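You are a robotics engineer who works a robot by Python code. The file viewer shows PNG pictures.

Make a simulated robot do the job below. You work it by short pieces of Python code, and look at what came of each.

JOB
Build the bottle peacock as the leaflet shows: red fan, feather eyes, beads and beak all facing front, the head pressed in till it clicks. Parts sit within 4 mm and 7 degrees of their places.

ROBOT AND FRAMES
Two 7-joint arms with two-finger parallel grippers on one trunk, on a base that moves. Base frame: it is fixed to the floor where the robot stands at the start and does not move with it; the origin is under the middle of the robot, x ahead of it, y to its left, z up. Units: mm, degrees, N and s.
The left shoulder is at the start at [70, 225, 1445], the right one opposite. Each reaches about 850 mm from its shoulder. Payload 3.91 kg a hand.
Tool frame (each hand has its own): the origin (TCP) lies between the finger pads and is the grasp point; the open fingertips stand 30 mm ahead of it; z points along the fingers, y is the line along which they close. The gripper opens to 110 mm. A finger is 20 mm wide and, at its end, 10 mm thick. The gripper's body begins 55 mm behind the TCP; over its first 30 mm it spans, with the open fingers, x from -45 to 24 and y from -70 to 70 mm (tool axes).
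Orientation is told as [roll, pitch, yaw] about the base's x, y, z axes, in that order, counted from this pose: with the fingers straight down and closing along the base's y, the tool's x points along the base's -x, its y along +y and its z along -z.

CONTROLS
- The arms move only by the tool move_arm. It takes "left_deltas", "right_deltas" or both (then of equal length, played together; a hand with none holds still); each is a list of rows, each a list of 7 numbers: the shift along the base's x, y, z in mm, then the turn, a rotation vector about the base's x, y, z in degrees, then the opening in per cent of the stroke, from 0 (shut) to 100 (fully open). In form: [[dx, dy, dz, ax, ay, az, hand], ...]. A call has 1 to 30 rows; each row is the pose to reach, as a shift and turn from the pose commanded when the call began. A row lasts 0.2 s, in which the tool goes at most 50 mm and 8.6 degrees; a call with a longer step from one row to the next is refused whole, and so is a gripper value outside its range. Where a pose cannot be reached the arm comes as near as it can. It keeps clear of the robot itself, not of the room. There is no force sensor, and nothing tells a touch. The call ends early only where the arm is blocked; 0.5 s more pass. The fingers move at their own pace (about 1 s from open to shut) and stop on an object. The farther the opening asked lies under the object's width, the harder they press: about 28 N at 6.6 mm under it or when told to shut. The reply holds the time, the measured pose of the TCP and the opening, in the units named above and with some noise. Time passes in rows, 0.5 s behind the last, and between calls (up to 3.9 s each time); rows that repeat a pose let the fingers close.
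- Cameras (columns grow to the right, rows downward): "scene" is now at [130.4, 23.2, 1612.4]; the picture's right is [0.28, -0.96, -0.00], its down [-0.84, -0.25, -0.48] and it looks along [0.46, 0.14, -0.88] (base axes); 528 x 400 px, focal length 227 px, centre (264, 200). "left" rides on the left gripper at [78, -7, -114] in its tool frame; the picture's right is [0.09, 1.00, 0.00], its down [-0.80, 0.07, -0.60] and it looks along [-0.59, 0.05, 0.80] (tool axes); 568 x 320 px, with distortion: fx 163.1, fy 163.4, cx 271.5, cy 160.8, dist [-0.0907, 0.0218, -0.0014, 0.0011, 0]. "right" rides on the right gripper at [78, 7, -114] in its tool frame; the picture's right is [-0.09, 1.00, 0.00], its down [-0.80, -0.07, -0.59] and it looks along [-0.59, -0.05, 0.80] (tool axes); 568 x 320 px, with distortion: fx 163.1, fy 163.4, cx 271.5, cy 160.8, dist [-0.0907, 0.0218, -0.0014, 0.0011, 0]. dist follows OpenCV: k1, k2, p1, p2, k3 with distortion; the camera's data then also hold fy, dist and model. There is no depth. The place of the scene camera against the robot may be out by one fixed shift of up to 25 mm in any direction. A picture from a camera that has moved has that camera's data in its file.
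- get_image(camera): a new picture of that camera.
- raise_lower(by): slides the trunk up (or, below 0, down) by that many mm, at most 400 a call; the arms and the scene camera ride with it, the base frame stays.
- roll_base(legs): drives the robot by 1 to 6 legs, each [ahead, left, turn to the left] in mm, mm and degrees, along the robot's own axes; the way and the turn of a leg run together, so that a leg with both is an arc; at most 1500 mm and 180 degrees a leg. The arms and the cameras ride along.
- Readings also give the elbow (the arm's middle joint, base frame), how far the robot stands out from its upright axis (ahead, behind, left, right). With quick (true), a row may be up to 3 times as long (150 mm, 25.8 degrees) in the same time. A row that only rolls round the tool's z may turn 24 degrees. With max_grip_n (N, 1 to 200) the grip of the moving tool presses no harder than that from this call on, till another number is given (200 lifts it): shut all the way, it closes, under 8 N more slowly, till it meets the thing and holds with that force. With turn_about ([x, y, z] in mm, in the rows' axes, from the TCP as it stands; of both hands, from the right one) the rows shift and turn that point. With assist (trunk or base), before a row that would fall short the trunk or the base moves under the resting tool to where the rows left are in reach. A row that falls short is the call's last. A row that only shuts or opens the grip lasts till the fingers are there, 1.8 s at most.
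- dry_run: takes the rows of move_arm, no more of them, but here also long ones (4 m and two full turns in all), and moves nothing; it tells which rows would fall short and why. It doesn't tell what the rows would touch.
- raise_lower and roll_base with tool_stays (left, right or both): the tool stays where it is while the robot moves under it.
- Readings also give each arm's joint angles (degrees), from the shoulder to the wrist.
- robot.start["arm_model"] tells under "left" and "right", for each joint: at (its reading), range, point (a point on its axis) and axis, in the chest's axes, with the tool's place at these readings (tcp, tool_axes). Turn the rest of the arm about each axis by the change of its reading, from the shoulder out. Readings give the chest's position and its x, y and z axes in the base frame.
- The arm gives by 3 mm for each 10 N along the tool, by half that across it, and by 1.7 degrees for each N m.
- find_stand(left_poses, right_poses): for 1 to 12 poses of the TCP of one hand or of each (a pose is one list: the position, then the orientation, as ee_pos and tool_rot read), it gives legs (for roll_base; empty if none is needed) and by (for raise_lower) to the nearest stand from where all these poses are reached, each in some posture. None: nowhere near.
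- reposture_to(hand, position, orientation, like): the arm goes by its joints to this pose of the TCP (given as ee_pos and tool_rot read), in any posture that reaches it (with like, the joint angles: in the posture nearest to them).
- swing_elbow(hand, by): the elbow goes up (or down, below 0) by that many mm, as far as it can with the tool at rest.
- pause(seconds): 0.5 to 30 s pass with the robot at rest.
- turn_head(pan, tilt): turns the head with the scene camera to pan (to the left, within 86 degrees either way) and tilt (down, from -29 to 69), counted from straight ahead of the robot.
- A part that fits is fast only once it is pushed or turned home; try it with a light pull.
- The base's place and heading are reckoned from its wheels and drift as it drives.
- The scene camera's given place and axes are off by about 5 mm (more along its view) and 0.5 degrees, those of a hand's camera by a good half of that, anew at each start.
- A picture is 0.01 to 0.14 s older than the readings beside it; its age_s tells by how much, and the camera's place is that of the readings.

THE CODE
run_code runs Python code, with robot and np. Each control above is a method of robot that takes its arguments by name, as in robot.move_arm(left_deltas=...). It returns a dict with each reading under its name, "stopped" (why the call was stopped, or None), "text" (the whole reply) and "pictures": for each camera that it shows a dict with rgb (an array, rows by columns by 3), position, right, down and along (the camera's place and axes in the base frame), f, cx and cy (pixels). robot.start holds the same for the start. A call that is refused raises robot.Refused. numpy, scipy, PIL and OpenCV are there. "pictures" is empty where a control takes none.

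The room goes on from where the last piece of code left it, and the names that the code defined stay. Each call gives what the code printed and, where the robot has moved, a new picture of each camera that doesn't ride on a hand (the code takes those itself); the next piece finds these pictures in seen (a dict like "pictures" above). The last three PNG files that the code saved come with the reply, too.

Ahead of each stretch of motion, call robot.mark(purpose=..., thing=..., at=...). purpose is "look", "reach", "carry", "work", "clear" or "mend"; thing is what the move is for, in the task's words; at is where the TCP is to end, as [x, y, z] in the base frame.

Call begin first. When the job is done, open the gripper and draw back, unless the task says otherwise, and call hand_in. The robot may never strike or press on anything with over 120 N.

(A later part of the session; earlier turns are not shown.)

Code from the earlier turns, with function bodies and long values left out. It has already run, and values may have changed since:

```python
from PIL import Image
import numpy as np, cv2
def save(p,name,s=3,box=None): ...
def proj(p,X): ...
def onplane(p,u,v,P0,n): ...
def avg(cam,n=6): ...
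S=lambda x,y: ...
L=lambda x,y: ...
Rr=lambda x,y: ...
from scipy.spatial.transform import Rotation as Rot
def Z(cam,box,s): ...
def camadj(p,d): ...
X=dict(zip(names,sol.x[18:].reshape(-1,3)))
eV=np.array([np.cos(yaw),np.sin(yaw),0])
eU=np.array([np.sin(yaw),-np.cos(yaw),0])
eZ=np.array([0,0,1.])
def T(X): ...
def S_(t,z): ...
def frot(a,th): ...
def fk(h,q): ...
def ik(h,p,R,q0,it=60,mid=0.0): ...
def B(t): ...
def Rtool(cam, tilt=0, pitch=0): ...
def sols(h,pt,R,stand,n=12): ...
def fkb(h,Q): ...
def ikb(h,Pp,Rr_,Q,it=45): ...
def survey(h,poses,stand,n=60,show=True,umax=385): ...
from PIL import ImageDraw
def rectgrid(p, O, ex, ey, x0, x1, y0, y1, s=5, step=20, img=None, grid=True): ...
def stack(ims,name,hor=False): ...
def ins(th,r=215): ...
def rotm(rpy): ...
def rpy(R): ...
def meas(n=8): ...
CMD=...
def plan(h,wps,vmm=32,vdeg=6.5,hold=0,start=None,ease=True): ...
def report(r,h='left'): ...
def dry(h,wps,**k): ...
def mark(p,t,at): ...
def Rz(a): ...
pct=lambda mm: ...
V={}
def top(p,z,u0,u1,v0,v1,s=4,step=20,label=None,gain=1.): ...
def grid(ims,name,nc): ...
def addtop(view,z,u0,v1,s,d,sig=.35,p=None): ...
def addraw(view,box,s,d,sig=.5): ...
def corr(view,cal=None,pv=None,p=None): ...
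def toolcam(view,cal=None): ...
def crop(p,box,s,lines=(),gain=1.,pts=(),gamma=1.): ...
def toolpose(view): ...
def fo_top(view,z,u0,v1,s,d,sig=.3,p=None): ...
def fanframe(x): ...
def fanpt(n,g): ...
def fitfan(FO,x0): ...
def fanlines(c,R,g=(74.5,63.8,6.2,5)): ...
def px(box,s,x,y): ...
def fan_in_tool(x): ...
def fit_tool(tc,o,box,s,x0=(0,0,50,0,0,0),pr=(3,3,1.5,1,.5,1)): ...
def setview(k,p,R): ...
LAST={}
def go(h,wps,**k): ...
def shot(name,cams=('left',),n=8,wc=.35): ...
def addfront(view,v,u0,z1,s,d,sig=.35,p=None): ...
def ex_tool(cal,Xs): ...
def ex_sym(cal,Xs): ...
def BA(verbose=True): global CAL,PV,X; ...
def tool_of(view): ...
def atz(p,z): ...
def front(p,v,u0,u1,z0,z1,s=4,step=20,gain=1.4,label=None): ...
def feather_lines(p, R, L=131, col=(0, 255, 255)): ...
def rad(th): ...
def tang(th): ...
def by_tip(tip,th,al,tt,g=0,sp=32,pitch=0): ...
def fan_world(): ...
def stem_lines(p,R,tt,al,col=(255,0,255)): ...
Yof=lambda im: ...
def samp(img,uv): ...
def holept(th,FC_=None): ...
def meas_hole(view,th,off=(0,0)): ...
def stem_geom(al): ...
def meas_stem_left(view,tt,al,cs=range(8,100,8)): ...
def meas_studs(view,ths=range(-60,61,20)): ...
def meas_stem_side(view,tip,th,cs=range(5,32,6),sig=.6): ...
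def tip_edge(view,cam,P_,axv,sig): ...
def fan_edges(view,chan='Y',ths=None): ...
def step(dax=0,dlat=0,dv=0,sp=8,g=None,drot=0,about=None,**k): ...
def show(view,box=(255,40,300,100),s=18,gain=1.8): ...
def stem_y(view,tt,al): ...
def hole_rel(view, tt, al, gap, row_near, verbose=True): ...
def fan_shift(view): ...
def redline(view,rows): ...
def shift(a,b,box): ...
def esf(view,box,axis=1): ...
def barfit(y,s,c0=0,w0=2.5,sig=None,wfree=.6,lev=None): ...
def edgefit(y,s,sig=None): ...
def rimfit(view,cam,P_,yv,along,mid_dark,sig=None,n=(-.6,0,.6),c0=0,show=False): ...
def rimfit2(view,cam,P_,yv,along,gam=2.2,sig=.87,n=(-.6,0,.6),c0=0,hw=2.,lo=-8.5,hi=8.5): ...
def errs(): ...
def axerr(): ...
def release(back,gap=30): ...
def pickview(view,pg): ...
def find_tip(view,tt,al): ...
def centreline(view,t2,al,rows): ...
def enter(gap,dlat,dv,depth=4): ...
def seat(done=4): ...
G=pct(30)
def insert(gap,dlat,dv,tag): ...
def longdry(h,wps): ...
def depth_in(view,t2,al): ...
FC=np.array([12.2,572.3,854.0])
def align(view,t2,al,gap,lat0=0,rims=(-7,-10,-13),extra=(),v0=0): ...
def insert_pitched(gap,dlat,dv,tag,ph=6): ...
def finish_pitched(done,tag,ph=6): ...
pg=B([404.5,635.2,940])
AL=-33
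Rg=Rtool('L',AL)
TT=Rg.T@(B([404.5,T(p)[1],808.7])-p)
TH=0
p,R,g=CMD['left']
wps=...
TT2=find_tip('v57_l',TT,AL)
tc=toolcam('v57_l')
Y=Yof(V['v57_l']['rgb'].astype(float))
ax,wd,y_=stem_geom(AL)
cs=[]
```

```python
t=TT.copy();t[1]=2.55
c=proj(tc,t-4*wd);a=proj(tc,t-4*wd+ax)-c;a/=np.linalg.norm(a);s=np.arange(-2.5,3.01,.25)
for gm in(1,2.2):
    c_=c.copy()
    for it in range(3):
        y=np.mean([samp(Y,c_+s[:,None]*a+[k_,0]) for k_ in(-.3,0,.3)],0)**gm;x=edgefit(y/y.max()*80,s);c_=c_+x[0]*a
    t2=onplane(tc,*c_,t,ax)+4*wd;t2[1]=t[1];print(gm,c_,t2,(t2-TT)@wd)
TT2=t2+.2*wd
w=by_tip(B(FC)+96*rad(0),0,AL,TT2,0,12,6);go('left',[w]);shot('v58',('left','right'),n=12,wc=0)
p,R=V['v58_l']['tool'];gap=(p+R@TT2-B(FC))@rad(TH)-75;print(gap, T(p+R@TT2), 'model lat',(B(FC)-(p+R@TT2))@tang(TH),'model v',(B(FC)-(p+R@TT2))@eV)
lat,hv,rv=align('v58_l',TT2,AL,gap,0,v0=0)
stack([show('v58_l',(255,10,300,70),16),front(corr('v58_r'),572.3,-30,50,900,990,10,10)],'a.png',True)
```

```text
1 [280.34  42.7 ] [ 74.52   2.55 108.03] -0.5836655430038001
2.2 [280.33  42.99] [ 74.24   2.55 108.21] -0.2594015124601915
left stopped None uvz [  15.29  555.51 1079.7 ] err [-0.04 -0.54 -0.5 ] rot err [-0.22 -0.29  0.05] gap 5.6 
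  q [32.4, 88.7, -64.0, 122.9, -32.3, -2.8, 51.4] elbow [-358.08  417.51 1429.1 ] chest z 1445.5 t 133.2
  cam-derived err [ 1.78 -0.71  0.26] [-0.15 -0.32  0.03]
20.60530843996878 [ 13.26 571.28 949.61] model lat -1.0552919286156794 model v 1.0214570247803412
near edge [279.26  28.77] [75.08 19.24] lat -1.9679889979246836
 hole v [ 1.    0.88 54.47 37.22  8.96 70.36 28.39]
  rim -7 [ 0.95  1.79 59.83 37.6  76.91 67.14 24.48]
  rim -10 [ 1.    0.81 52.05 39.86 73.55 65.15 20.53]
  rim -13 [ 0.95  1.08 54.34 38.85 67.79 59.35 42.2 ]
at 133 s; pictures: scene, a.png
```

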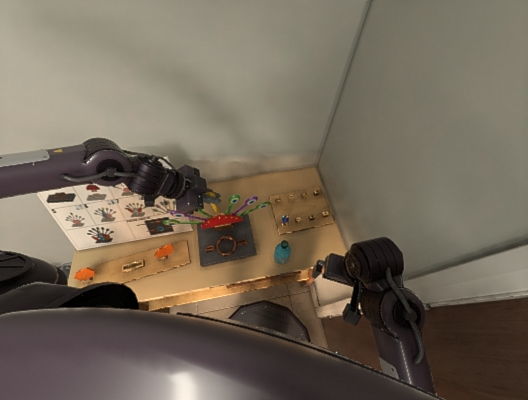

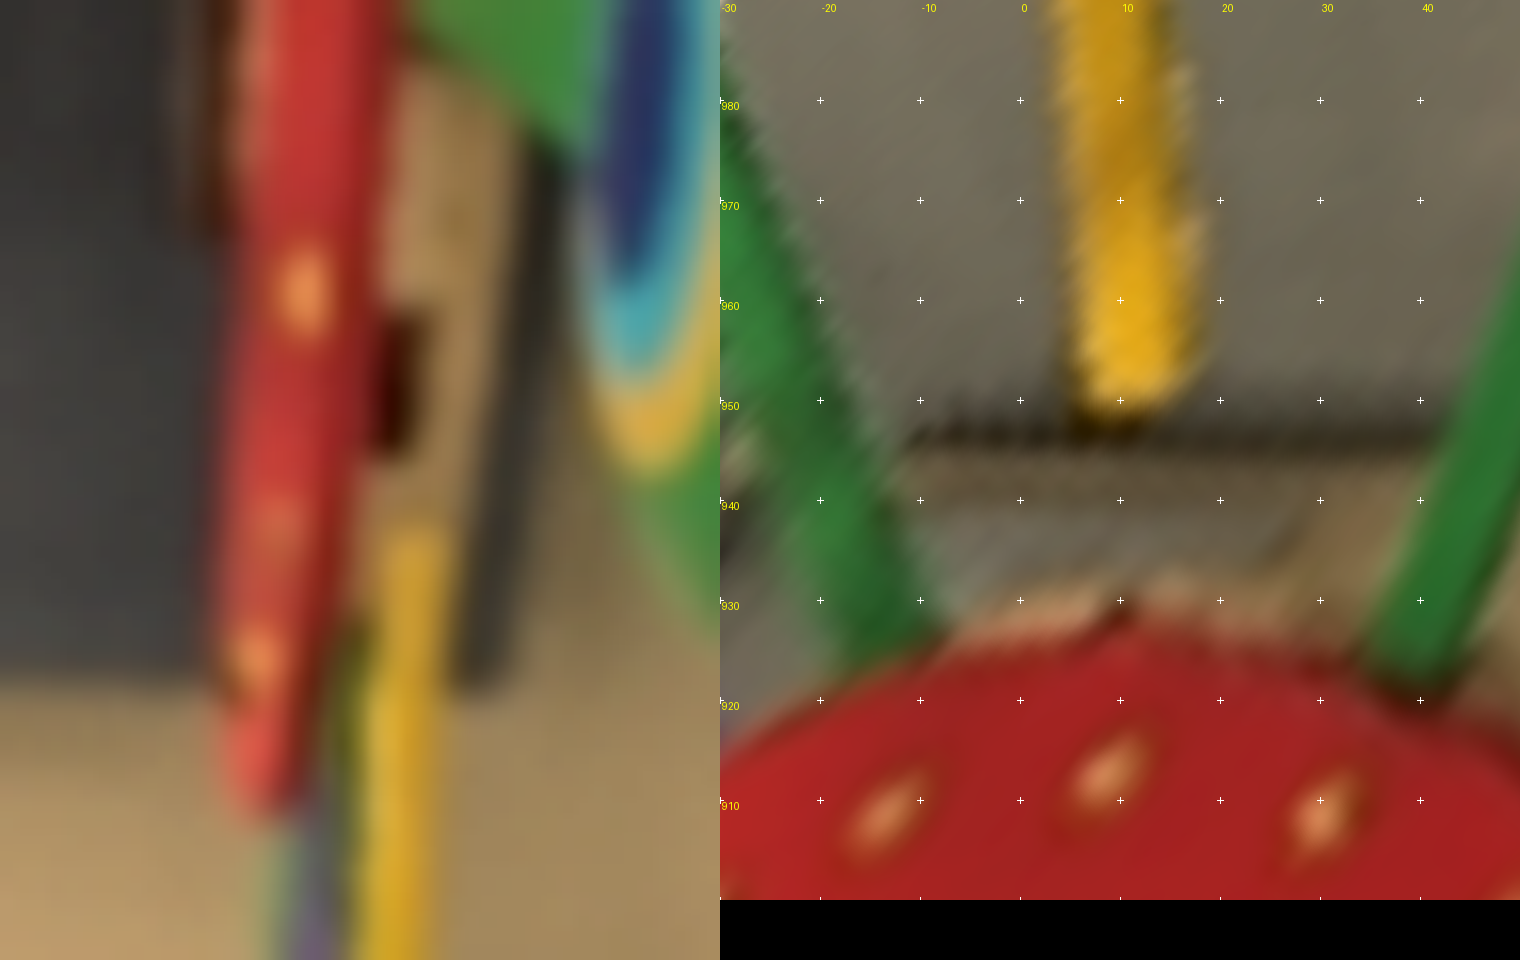

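```python
step(-(gap-6),-1.2,1.0,sp=9);shot('v59',('left','right'),n=12,wc=0)
p,R=V['v59_l']['tool'];gap=(p+R@TT2-B(FC))@rad(TH)-75;print(gap, T(p+R@TT2), 'model lat',(B(FC)-(p+R@TT2))@tang(TH),'model v',(B(FC)-(p+R@TT2))@eV)
lat,hv,rv=align('v59_l',TT2,AL,6,-.7,v0=0)
stack([show('v59_l',(255,20,300,80),16),front(corr('v59_r'),572.3,-30,50,900,990,10,10)],'a.png',True)
```

```text
left stopped None uvz [  14.66  556.7  1065.2 ] err [ 0.53 -0.35 -0.4 ] rot err [-0.22 -0.29  0.05] gap 5.6 
  q [31.2, 87.2, -65.0, 120.9, -30.7, -3.2, 49.6] elbow [-355.53  417.8  1418.8 ] chest z 1445.5 t 134.0
  cam-derived err [0.67 0.78 0.1 ] [-0.11 -0.34  0.09]
6.047723638345246 [ 12.25 572.8  935.05] model lat -0.04524558799485084 model v -0.49755567981298976
near edge [280.23  37.04] [72.23 25.16] lat -1.5407373754145146
 hole v [-0.55  1.09 68.77 39.68  1.15 68.79 29.89]
  rim -7 [-0.6   0.88 66.06 37.45 72.78 70.69 23.55]
  rim -10 [-0.65  2.72 55.72 36.8  74.15 68.14 35.66]
  rim -13 [-0.65  0.65 54.16 39.39 64.59 60.25 59.46]
at 134 s; pictures: scene, a.png
```

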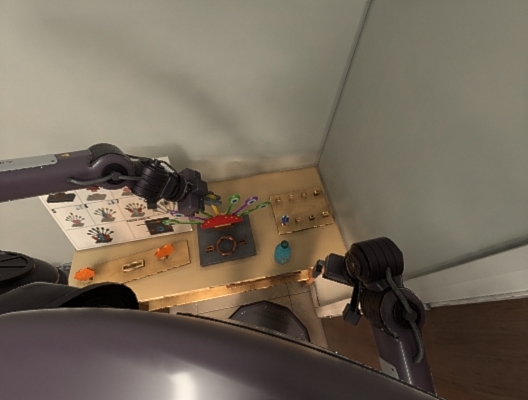

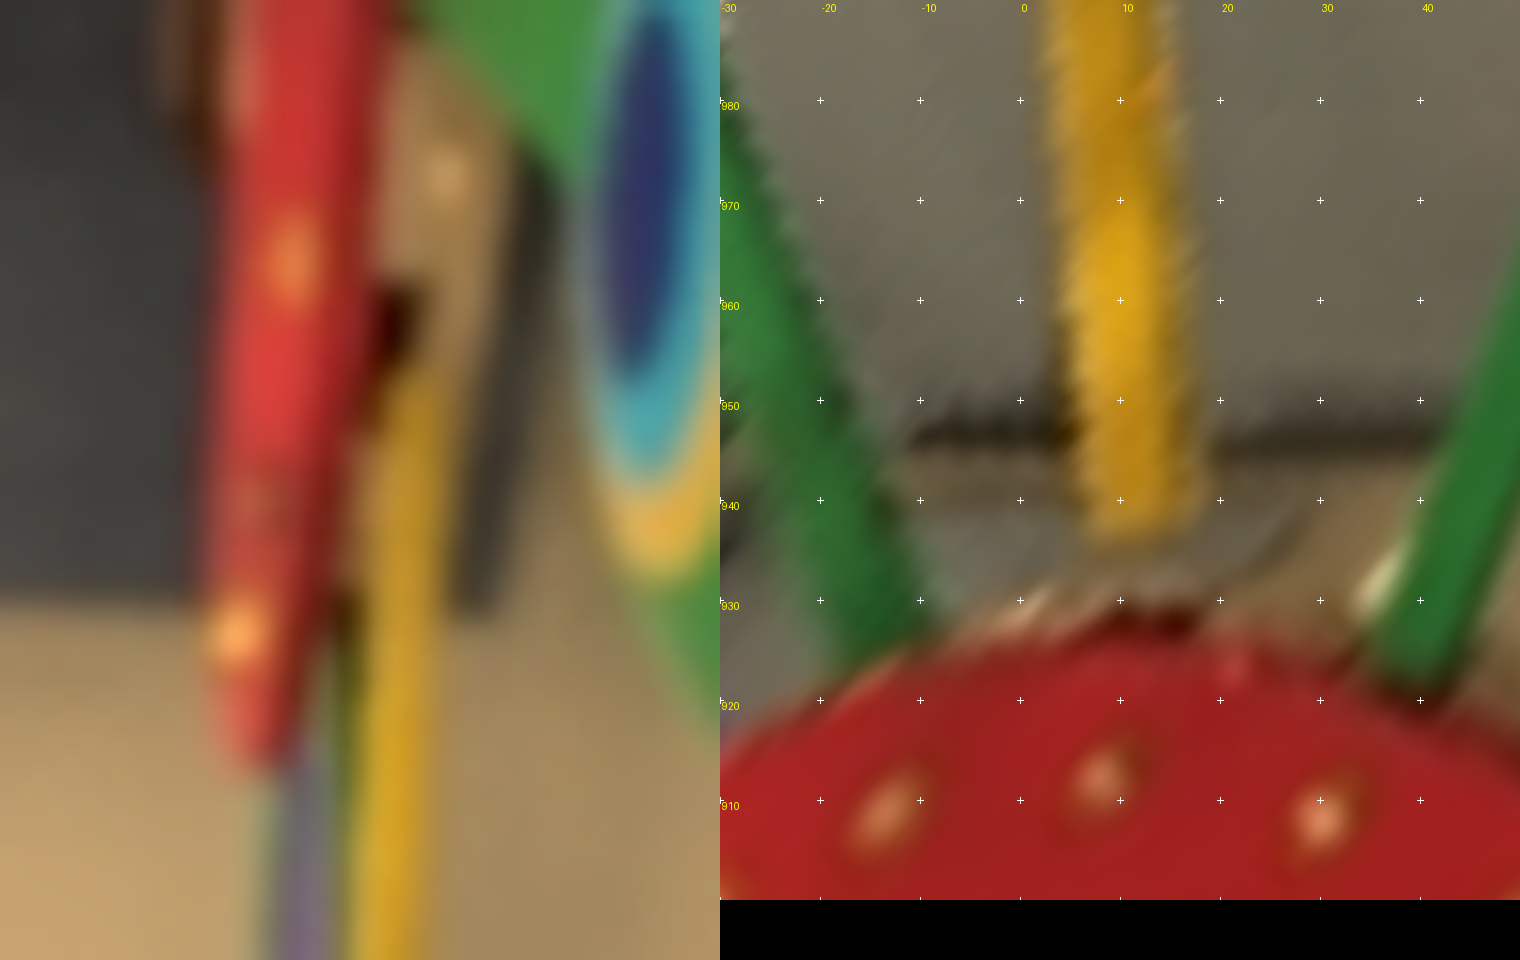

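```python
e=insert_pitched(6.4,-0.25,-0.55,'v60')
stack([show('v59_l',(255,20,300,80),16),show('v60a_l',(255,20,300,80),16)],'a.png',True)
```

```text
left stopped None uvz [  14.98  556.31 1053.5 ] err [ 1.1  -0.19 -1.2 ] rot err [-0.23 -0.39 -0.15] gap 5.6 
  q [30.3, 85.9, -65.7, 119.4, -29.4, -3.4, 48.2] elbow [-354.14  420.44 1416.  ] chest z 1445.5 t 135.2
  axial err -1.0 lateral 1.5 v 0.2
  cam-derived err [ 2.34  1.13 -0.7 ] [-0.05 -0.37  0.08]
[39 40 41 42 43 44 45 46 47 48 49 50 51 52 53 54 55 56] 
 [69 68 68 64 58 52 51 53 57 62 66 68 70 73 75 78 82 84]
at 135 s; pictures: scene, a.png
```

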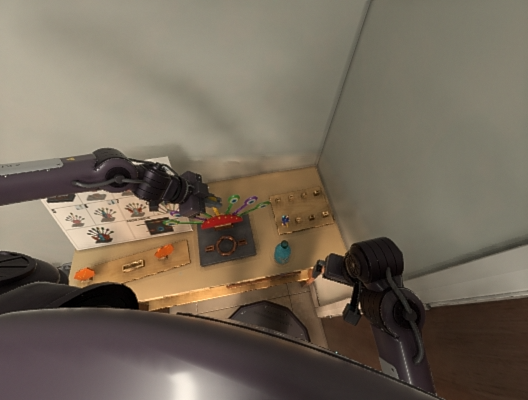

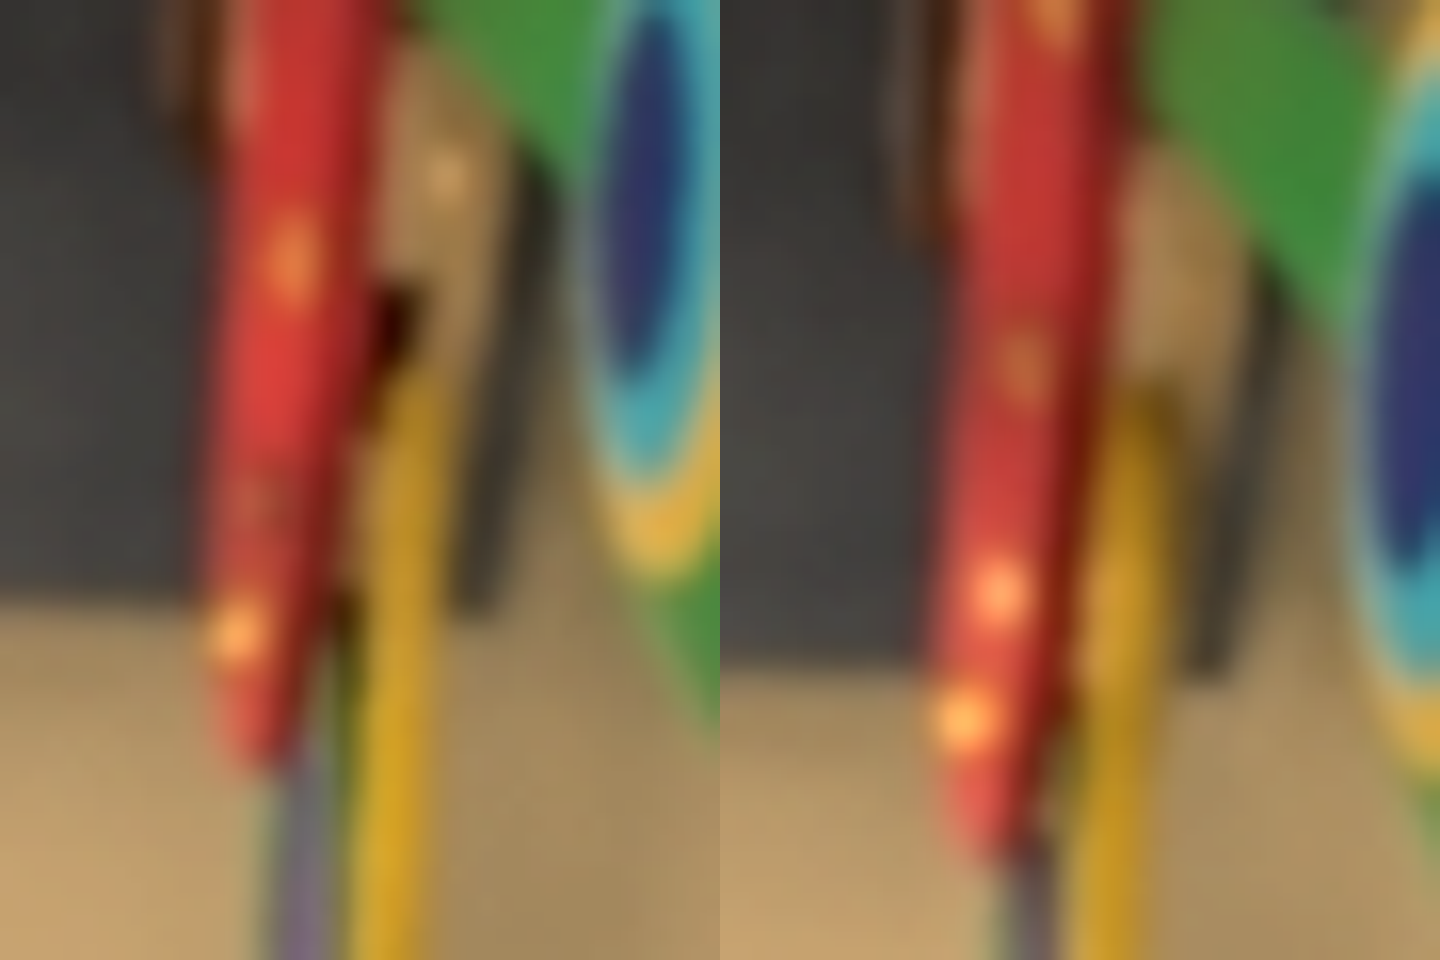

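```python
finish_pitched(5.0,'v61')
stack([front(corr('v61_r'),572.3,-170,200,800,1080,3,20)],'a.png',True)
```

```text
left stopped None uvz [  14.31  569.68 1029.  ] err [ 0.43 -0.26  2.13] rot err [ 0.17 -0.2  -0.09] gap 5.6 
  q [31.1, 80.0, -64.9, 110.5, -35.0, 2.2, 48.2] elbow [-339.77  435.39 1390.5 ] chest z 1445.2 t 137.3
  axial err 2.6 lateral 1.2 v -0.4
  cam-derived err [ 2.84 -0.67  3.81] [ 0.36 -0.22 -0.09]
tip radius 44.20040897088188
at 137 s; pictures: scene, a.png
```

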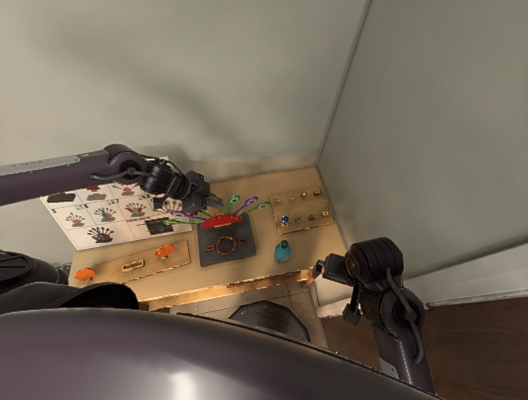

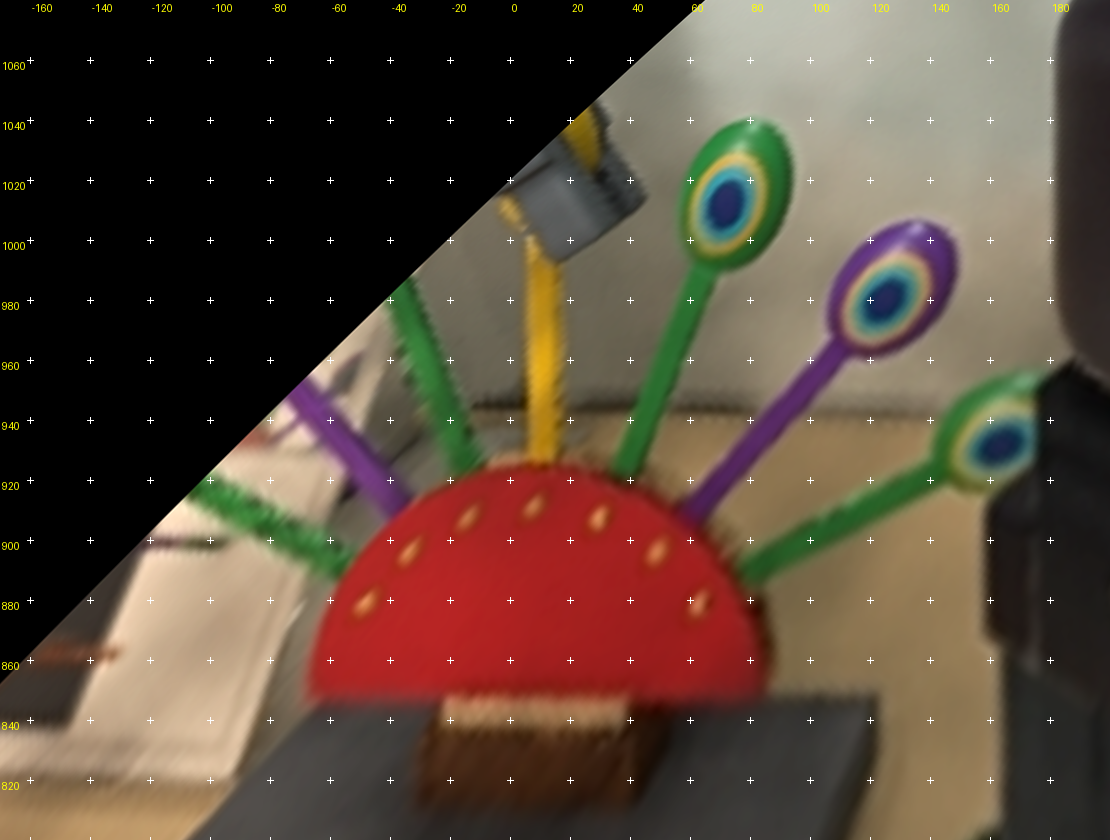

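```python
print([k for k in V]);print({k:T(v).round(1) for k,v in X.items() if 'bot' in k.lower() or 'ring' in k.lower() or 'head' in k.lower() or 'w' in k.lower()})
shot('v62',('right',),n=16)
save(V['v62_r'],'a.png',3);save(V['v61_l'],'b.png',3)
```

```text
['s0_s', 's1_s', 's0_l', 's1_l', 's0_r', 's1_r', 'v1_l', 'v2_l', 'v2_s', 'v2_r', 'v3_l', 'v3_s', 'v3b_l', 'v4_l', 'v5_l', 'v5_s', 'v5_r', 'v6_l', 'v6_r', 'v7_l', 'v7_r', 'v8_l', 'v8_r', 'v9_l', 'v9_r', 'v9_s', 'v10_l', 'v10_s', 'v11_l', 'v11_s', 'v12_l', 'v12_s', 'v13_l', 'v13_r', 'v13_s', 'v14_l', 'v14_r', 'v15_l', 'v15_r', 'v16_l', 'v16_r', 'v17_l', 'v17_r', 'v18_l', 'v18_r', 'v19_l', 'v19_r', 'v20_l', 'v20_r', 'v20_s', 'v21_l', 'v21_r', 'v21_s', 'v22_l', 'v22_s', 'v23_l', 'v24_l', 'v24_r', 'v25_l', 'v25_r', 'v26_l', 'v27_l', 'v28_l', 'v28_s', 'v29_l', 'v30_l', 'v31_l', 'v31_r', 'v32_l', 'v33_l', 'v33_r', 'v34_l', 'v34_s', 'v35_l', 'v36_l', 'v37_l', 'v37_r', 'v38_l', 'v38_r', 'v39_l', 'v39_r', 'v40_l', 'v41_l', 'v41_s', 'v41_r', 'v42_l', 'v43_l', 'v44_l', 'v44_r', 'v45_l', 'v45_r', 'v46a_l', 'v47_l', 'v47_r', 'v48_l', 'v48_s', 'v48_r', 'v49_l', 'v50_l', 'v51_l', 'v51_r', 'v52_l', 'v52_r', 'v53a_l', 'v54_l', 'v54_r', 'v55_l', 'v56_l', 'v57_l', 'v58_l', 'v58_r', 'v59_l', 'v59_r', 'v60a_l', 'v61_l', 'v61_r']
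{'bottle': array([200.7, 419.8, 945.6]), 'ring': array([ 12.1, 494.4, 837.3]), 'wingRtip': array([-156.2,  512.4,  911. ])}
at 137 s; pictures: a.png, b.png
```

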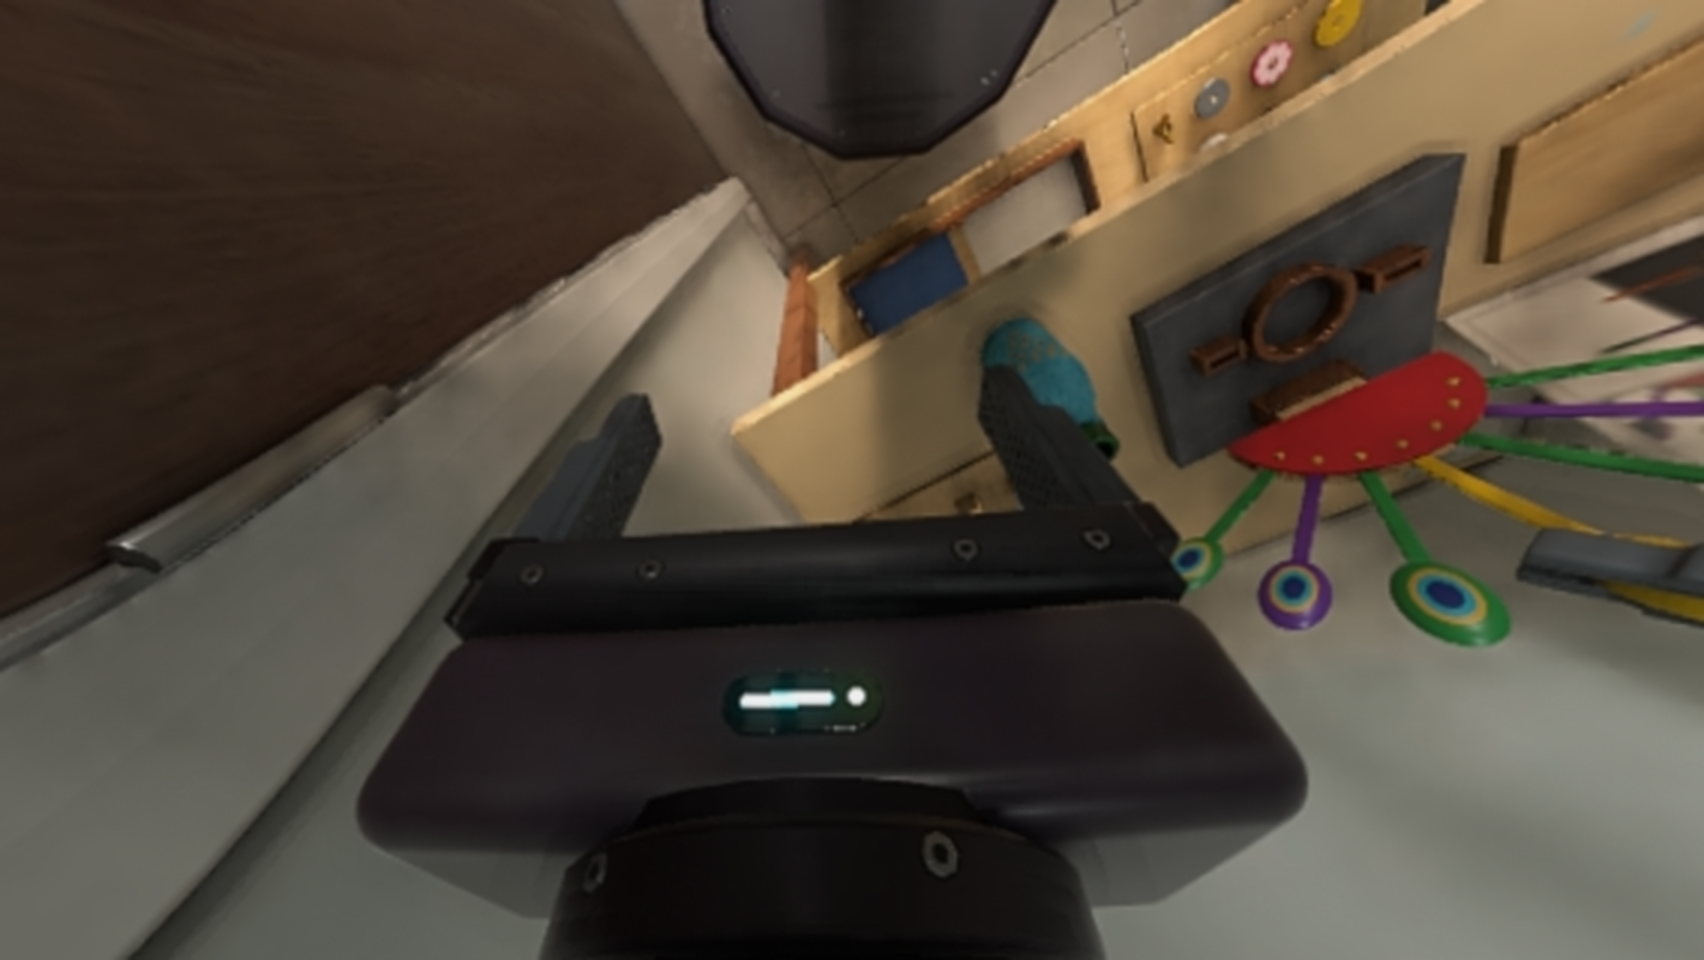

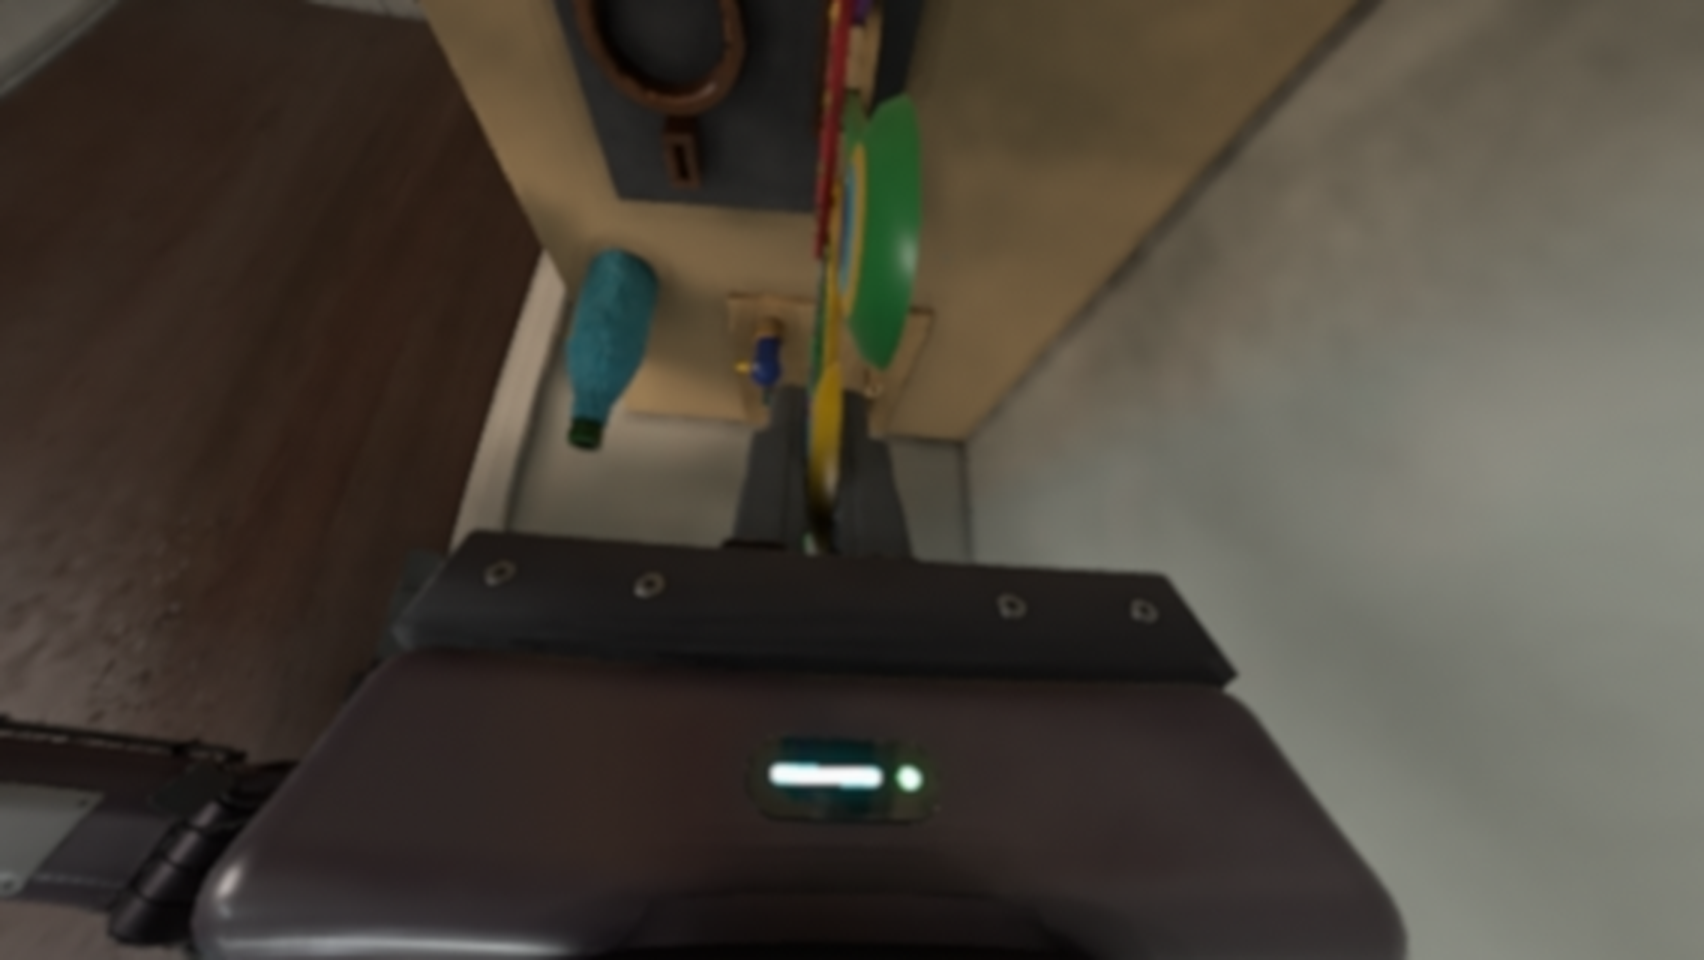

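```python
def unwrap(p,c,r,z0,z1,a0=-120,a1=120,s=5,gain=2.,r_of=None):
    A_=np.radians(np.arange(a0,a1,np.degrees(1/r/s)));Z=np.arange(z1,z0,-1/s);AA,ZZ=np.meshgrid(A_,Z);rr=r if r_of is None else r_of(ZZ)
    P_=B([c[0],c[1],0])+(rr*np.sin(AA))[...,None]*eU-(rr*np.cos(AA))[...,None]*eV+ZZ[...,None]*eZ
    uv=proj(p,P_).astype(np.float32);im=Image.fromarray(cv2.remap(np.clip(p['rgb']*gain,0,255).astype(np.uint8),uv[...,0],uv[...,1],cv2.INTER_CUBIC));d=ImageDraw.Draw(im)
    for a in range(a0,a1,20):
        x=np.radians(a-a0)*r*s;d.line([x,0,x,10],fill=(255,255,0));d.text((x+2,10),str(a),fill=(255,255,0))
    for z in range(int(np.ceil(z0/10)*10),int(z1),10): d.text((0,(z1-z)*s-5),str(z),fill=(255,255,0))
    return im
def sil(p,c,s=5,gain=2.,z0=790,z1=960,w=50):
    c3=B([c[0],c[1],0]);d=c3-p['position'];d[2]=0;d/=np.linalg.norm(d);e=np.cross(d,eZ)
    return rectgrid(p,c3,e,eZ,-w,w,z0,z1,s,10,img=np.clip(p['rgb']*gain,0,255).astype(np.uint8))
BC=(200.7,419.8)
for v in ['v62_r','s0_l','s0_r','s1_r','v2_r','v61_l','v21_l','v14_l']: print(v,T(corr(v)['position']))
stack([unwrap(corr(v),BC,27.5,795,910,-100,100) for v in['v62_r','s0_l','s0_r']],'a.png',True)
stack([sil(corr(v),BC,4) for v in['v61_l','v21_l','v14_l','s0_l']],'b.png',True)
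```

```text
v62_r [ 250.77  210.84 1172.69]
s0_l [ -67.35  440.06 1245.  ]
s0_r [ 153.77  172.95 1171.19]
s1_r [ 251.1   212.49 1170.95]
v2_r [ 249.44  211.28 1171.39]
v61_l [-107.49  562.34 1079.08]
v21_l [-285.31  563.35  943.87]
v14_l [-294.52  562.4   905.77]
at 137 s; pictures: a.png, b.png
```

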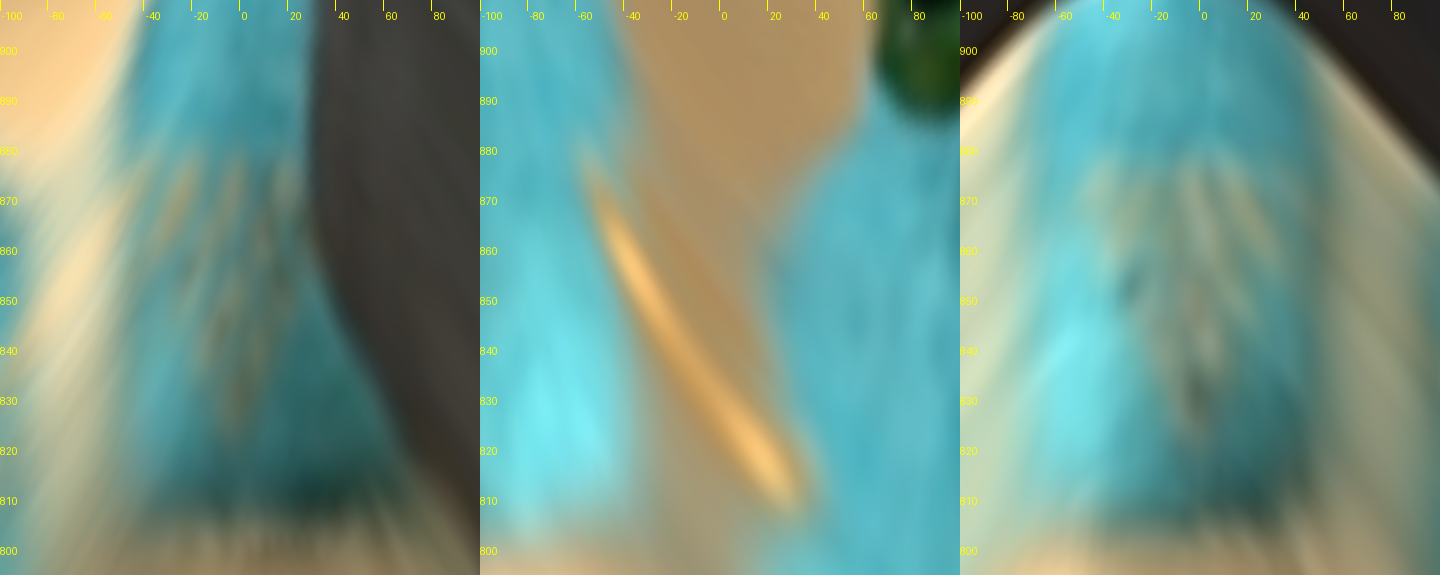

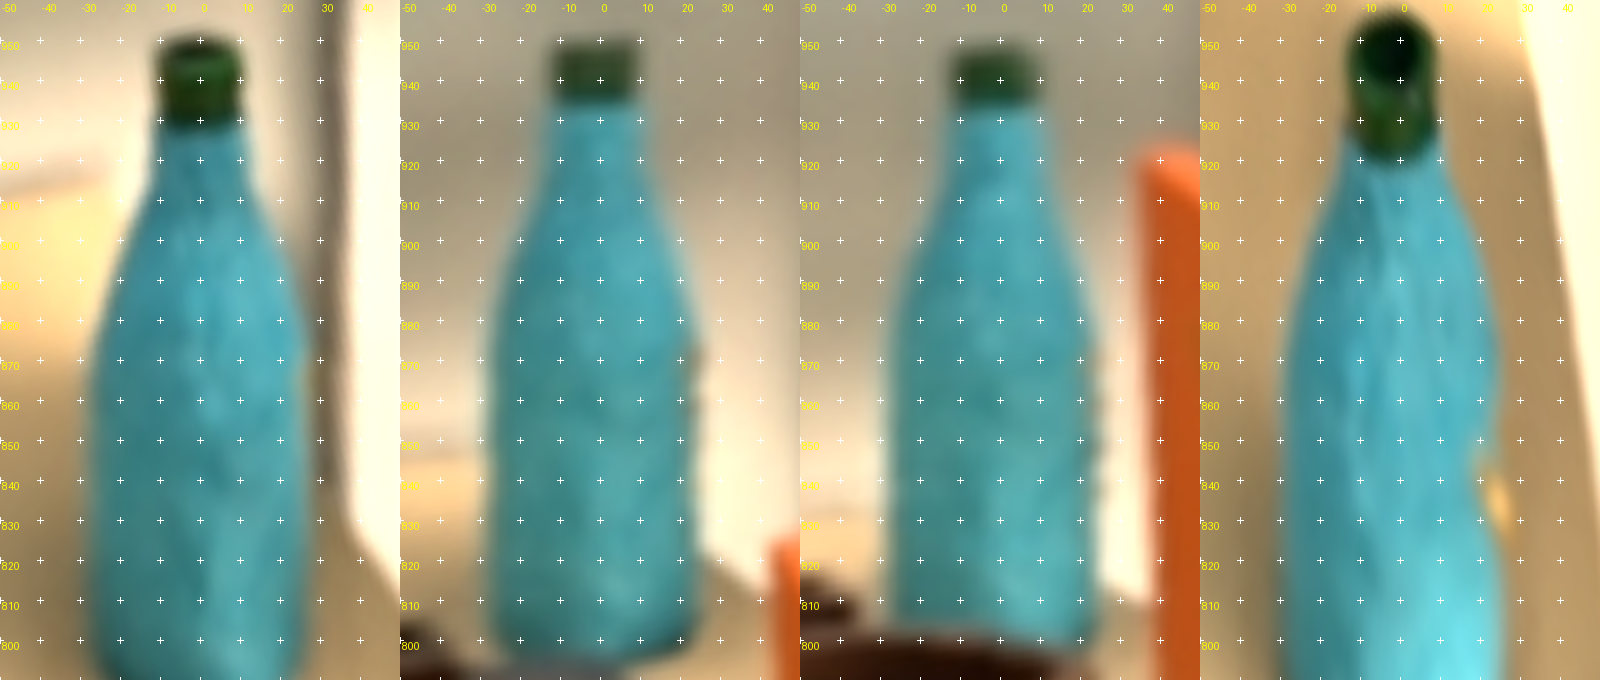

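```python
p,R,g=CMD['left'];G40=pct(40)
hov=[(p+B([-25,0,62])-B([0,0,0]),R,G),(B([-70,520,1088]),R,G),(B([-150,503,990]),R,G40)]
Rp=Rtool('L',10)
print('hover+near',longdry('left',hov+[(B([-175,509,940]),Rp,G),(B([-180,509,880]),Rp,G),(B([-170,490,960]),Rp,G),(B([12,420,1000]),Rp,G),(B([105,494,930]),Rp,G),(B([105,494,895]),Rp,G)])[:600])
print('far',longdry('left',hov+[(B([-425,484,940]),Rp,G),(B([-428,484,880]),Rp,G),(B([-425,484,950]),Rp,G),(B([-300,450,960]),Rz(60)@Rp,G),(B([-200,450,960]),Rz(120)@Rp,G),(B([-81,494,930]),Rz(180)@Rp,G),(B([-81,494,895]),Rz(180)@Rp,G)])[:900])
print('far-',longdry('left',hov+[(B([-425,484,940]),Rp,G),(B([-428,484,880]),Rp,G),(B([-425,484,950]),Rp,G),(B([-300,450,960]),Rz(-60)@Rp,G),(B([-200,450,960]),Rz(-120)@Rp,G),(B([-81,494,930]),Rz(180)@Rp,G),(B([-81,494,895]),Rz(180)@Rp,G)])[:900])
Rb=Rtool('F',0,25)
print('bottle',longdry('right',[(B([201,390,1005]),Rb,60),(B([201,415,950]),Rb,60),(B([201,415,1000]),Rb,60),(B([12,487,1000]),Rb,60),(B([12,487,971]),Rb,60)])[:900])
print([(j['at'],j['range']) for j in robot.start['arm_model']['left']['joints']] if 'joints' in robot.start['arm_model']['left'] else robot.start['arm_model']['left'])
```

```text
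hover+near every row is in reach
far left hand would fall short: row 9, 10 (row 9: joint 7 at its end (1 is at the shoulder); short by 106.0 mm and 52.0 degrees; another posture of the arm reaches the last pose; with assist the robot looks for a place from which the rows are in reach)
far- left hand would fall short: row 9 (row 9: joint 5, 7 at its end (1 is at the shoulder); short by 2.0 mm and 5.0 degrees; another posture of the arm reaches the last pose; with assist the robot looks for a place from which the rows are in reach)
bottle right hand would fall short: row 4, 5 (row 4: the arm would meet the robot's body; short by 18.0 mm and 0.0 degrees; no clear posture reaches the last pose from here; it does with the base 71.0 mm ahead and 71.0 to the left; it does with the tool turned by [7.0, 13.0, 4.0] degrees about the base axes; with assist the robot looks for a place from which the rows are in reach)
{'at': [88.11, 40.53, -95.21, 97.0, -83.72, -2.3, 146.41], 'range': [[-66.0, 170.0], [-23.0, 147.0], [-147.0, 147.0], [2.0, 144.0], [-84.0, 84.0], [-115.0, 115.0], [-172.0, 172.0]], 'point': [[65.7, 154.2, 0.5], [65.7, 224.2, 0.5], [134.1, 282.7, -1.5], [306.5, 404.0, -8.4], [479.0, 178.4, -39.6], [476.9, 176.8, -114.6], [477.2, 176.8, -169.6]], 'axis': [[0.0, -1.0, -0.0006], [0.03, -0.0005, 0.9995], [-0.7597, -0.6499, 0.0224], [-0.0888, 0.0695, -0.9936], [-0.8325, -0.5529, 0.0357], [-0.5533, 0.833, -0.0024], [-0.005, -0.0004, 1.0]], 'slides': [False, False, False, False, False, False, False], 'tcp': [477.8, 176.9, -304.6], 'tool_axes': [[-1.0, 0.0, -0.005], [0.0, 1.0, 0.0004], [0.005, 0.0004, -1.0]]}
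at 137 s; pictures: scene
```

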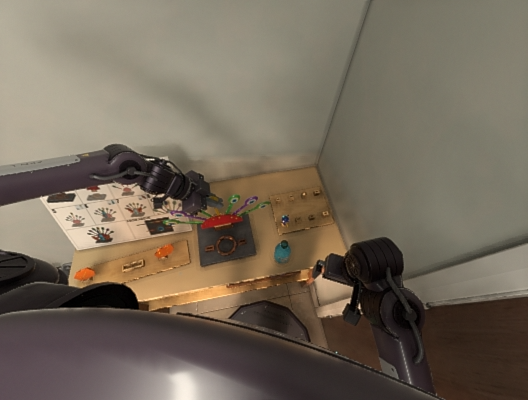

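```python
def rowsof(h,wps):
    p0,Rs,g0=CMD[h];return [[round(float(x),2) for x in [*(np.asarray(w_[0])-p0),*np.degrees(Rot.from_matrix(w_[1]@Rs.T).as_rotvec()),w_[2]]] for w_ in wps]
def dry2(l,r):
    n=max(len(l),len(r));l=l+[l[-1]]*(n-len(l));r=r+[r[-1]]*(n-len(r));return robot.dry_run(left_deltas=rowsof('left',l),right_deltas=rowsof('right',r))['text'][:700]
r=LAST['r'];print({k:(T(v).round() if 'elbow' in k else v) for k,v in r.items() if k.startswith('right') or 'stand' in k or 'chest' in k or 'base' in k})
pr,Rr0,gr=CMD['right']
for ph in(0,10,25):
  for tl in (0,15):
    Rb=Rtool('F',tl,ph)
    print(ph,tl,dry2(hov,[(pr,Rr0,100)]*3+[(B([201,390,1005]),Rb,60),(B([201,415,950]),Rb,60),(B([201,415,1000]),Rb,60),(B([12,487,1000]),Rb,60),(B([12,487,971]),Rb,60)]))
```

```text
{'right_ee_pos': [340.6, -218.4, 1053.7], 'right_tool_rot': [-0.1, 0.0, -15.0], 'right_finger_gap': 109.8, 'right_joint angles': [-24.5, 8.8, -22.1, 131.4, -6.1, -105.7, 29.5], 'right_elbow': array([ 266.,  -77., 1166.]), 'stands out': [449.0, 265.0, 587.0, 328.0], 'chest position': [96.7, -32.9, 1445.2], 'chest axes': [[0.9661, -0.258, -0.0013], [0.258, 0.9661, -0.0007], [0.0014, 0.0004, 1.0]]}
0 0 right hand would fall short: row 7, 8 (row 7: the arm would meet the robot's body; short by 150.0 mm and 0.0 degrees; no clear posture reaches the last pose from here; it does with the base 0.0 mm ahead and 100.0 to the left; it does with the tool turned by [29.0, 7.0, 0.0] degrees about the base axes; with assist the robot looks for a place from which the rows are in reach)
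0 15 right hand would fall short: row 4, 5, 6, 7, 8 (row 4: the arm would meet the robot's body; short by 115.0 mm and 24.0 degrees; the last pose is in reach with the trunk moved by -100.0 mm; with assist the robot looks for a place from which the rows are in reach)
10 0 right hand would fall short: row 7, 8 (row 7: the arm would meet the robot's body; short by 81.0 mm and 0.0 degrees; no clear posture reaches the last pose from here; it does with the base 71.0 mm ahead and 71.0 to the left; it does with the tool turned by [14.0, 4.0, 3.0] degrees about the base axes; with assist the robot looks for a place from which the rows are in reach)
10 15 right hand would fall short: row 4, 5, 6, 7, 8 (row 4: the arm would meet the robot's body; short by 19.0 mm and 4.0 degrees; another posture of the arm reaches the last pose; with assist the robot looks for a place from which the rows are in reach)
25 0 right hand would fall short: row 7, 8 (row 7: the arm would meet the robot's body; short by 18.0 mm and 0.0 degrees; no clear posture reaches the last pose from here; it does with the base 71.0 mm ahead and 71.0 to the left; it does with the tool turned by [7.0, 13.0, 4.0] degrees about the base axes; with assist the robot looks for a place from which the rows are in reach)
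25 15 every row is in reach
at 137 s; pictures: scene
```

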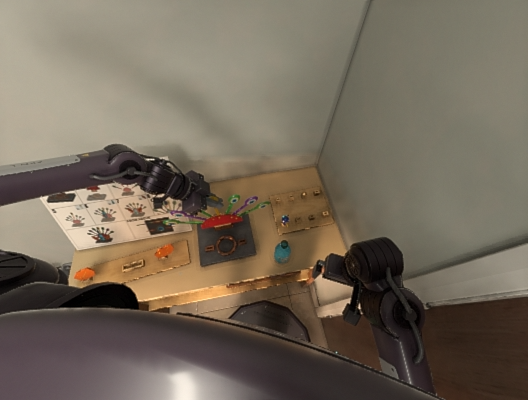

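```python
for ph in(25,30,35,40):
  for yw in (0,15,30):
    Rb=Rz(yw)@Rtool('F',0,ph);z_=Rb[:,2]
    print(ph,yw,dry2(hov,[(pr,Rr0,100)]*3+[(B([201,422,942])-55*z_,Rb,60),(B([201,422,942]),Rb,60),(B([201,422,1000]),Rb,60),(B([5,499,1000]),Rb,60),(B([5,499,958]),Rb,60)])[:150])
```

```text
25 0 right hand would fall short: row 7, 8 (row 7: the arm would meet the robot's body; short by 31.0 mm and 0.0 degrees; no clear posture reaches the last
25 15 right hand would fall short: row 7 (row 7: the arm would meet the robot's body; short by 28.0 mm and 0.0 degrees; another posture of the arm reaches t
25 30 right hand would fall short: row 7 (row 7: the arm would meet the robot's body; short by 43.0 mm and 0.0 degrees; another posture of the arm reaches t
30 0 right hand would fall short: row 7, 8 (row 7: the arm would meet the robot's body; short by 17.0 mm and 0.0 degrees; the last pose is in reach with th
30 15 every row is in reach
30 30 right hand would fall short: row 7 (row 7: the arm would meet the robot's body; short by 11.0 mm and 0.0 degrees; another posture of the arm reaches t
35 0 every row is in reach
35 15 every row is in reach
35 30 every row is in reach
40 0 every row is in reach
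40 15 every row is in reach
40 30 every row is in reach
at 137 s; pictures: scene
```

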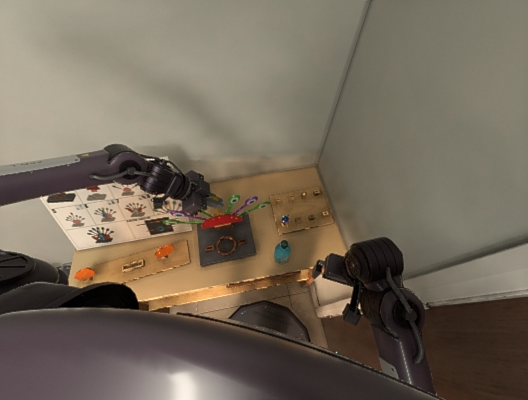

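```python
mark('clear','yellow feather',B([-150,503,990]));release(2.5)
p,R,g=CMD['left'];D=lambda u,v,z:u*eU+v*eV+z*eZ
go('left',[(p+D(-26,0,58),R,G,24),(B([-70,528,1088]),R,G,32),(B([-150,503,992]),R,G40,32)])
shot('v63',('left','right','scene'),n=10)
save(V['v63_l'],'a.png',3);stack([front(corr('v63_r'),572.3,-170,200,800,1080,3,20)],'b.png',True)
```

```text
left stopped None uvz [  13.88  570.4  1029.  ] err [-0.    0.47 -0.37] rot err [-0.25 -0.   -0.16] gap 29.9 
  q [31.1, 80.0, -64.9, 110.5, -35.5, 2.2, 48.3] elbow [-339.77  435.39 1390.5 ] chest z 1444.9 t 138.1
left stopped None uvz [-151.    502.22  990.3 ] err [-1.   -0.78 -1.7 ] rot err [ 0.08 -0.4   0.05] gap 40.1 
  q [22.0, 99.5, -84.5, 111.1, -8.4, 17.4, 36.4] elbow [-372.71  390.05 1472.9 ] chest z 1444.9 t 141.2
  cam-derived err [ 0.17  0.47 -0.26] [ 0.13 -0.3  -0.05]
at 141 s; pictures: scene, a.png, b.png
```

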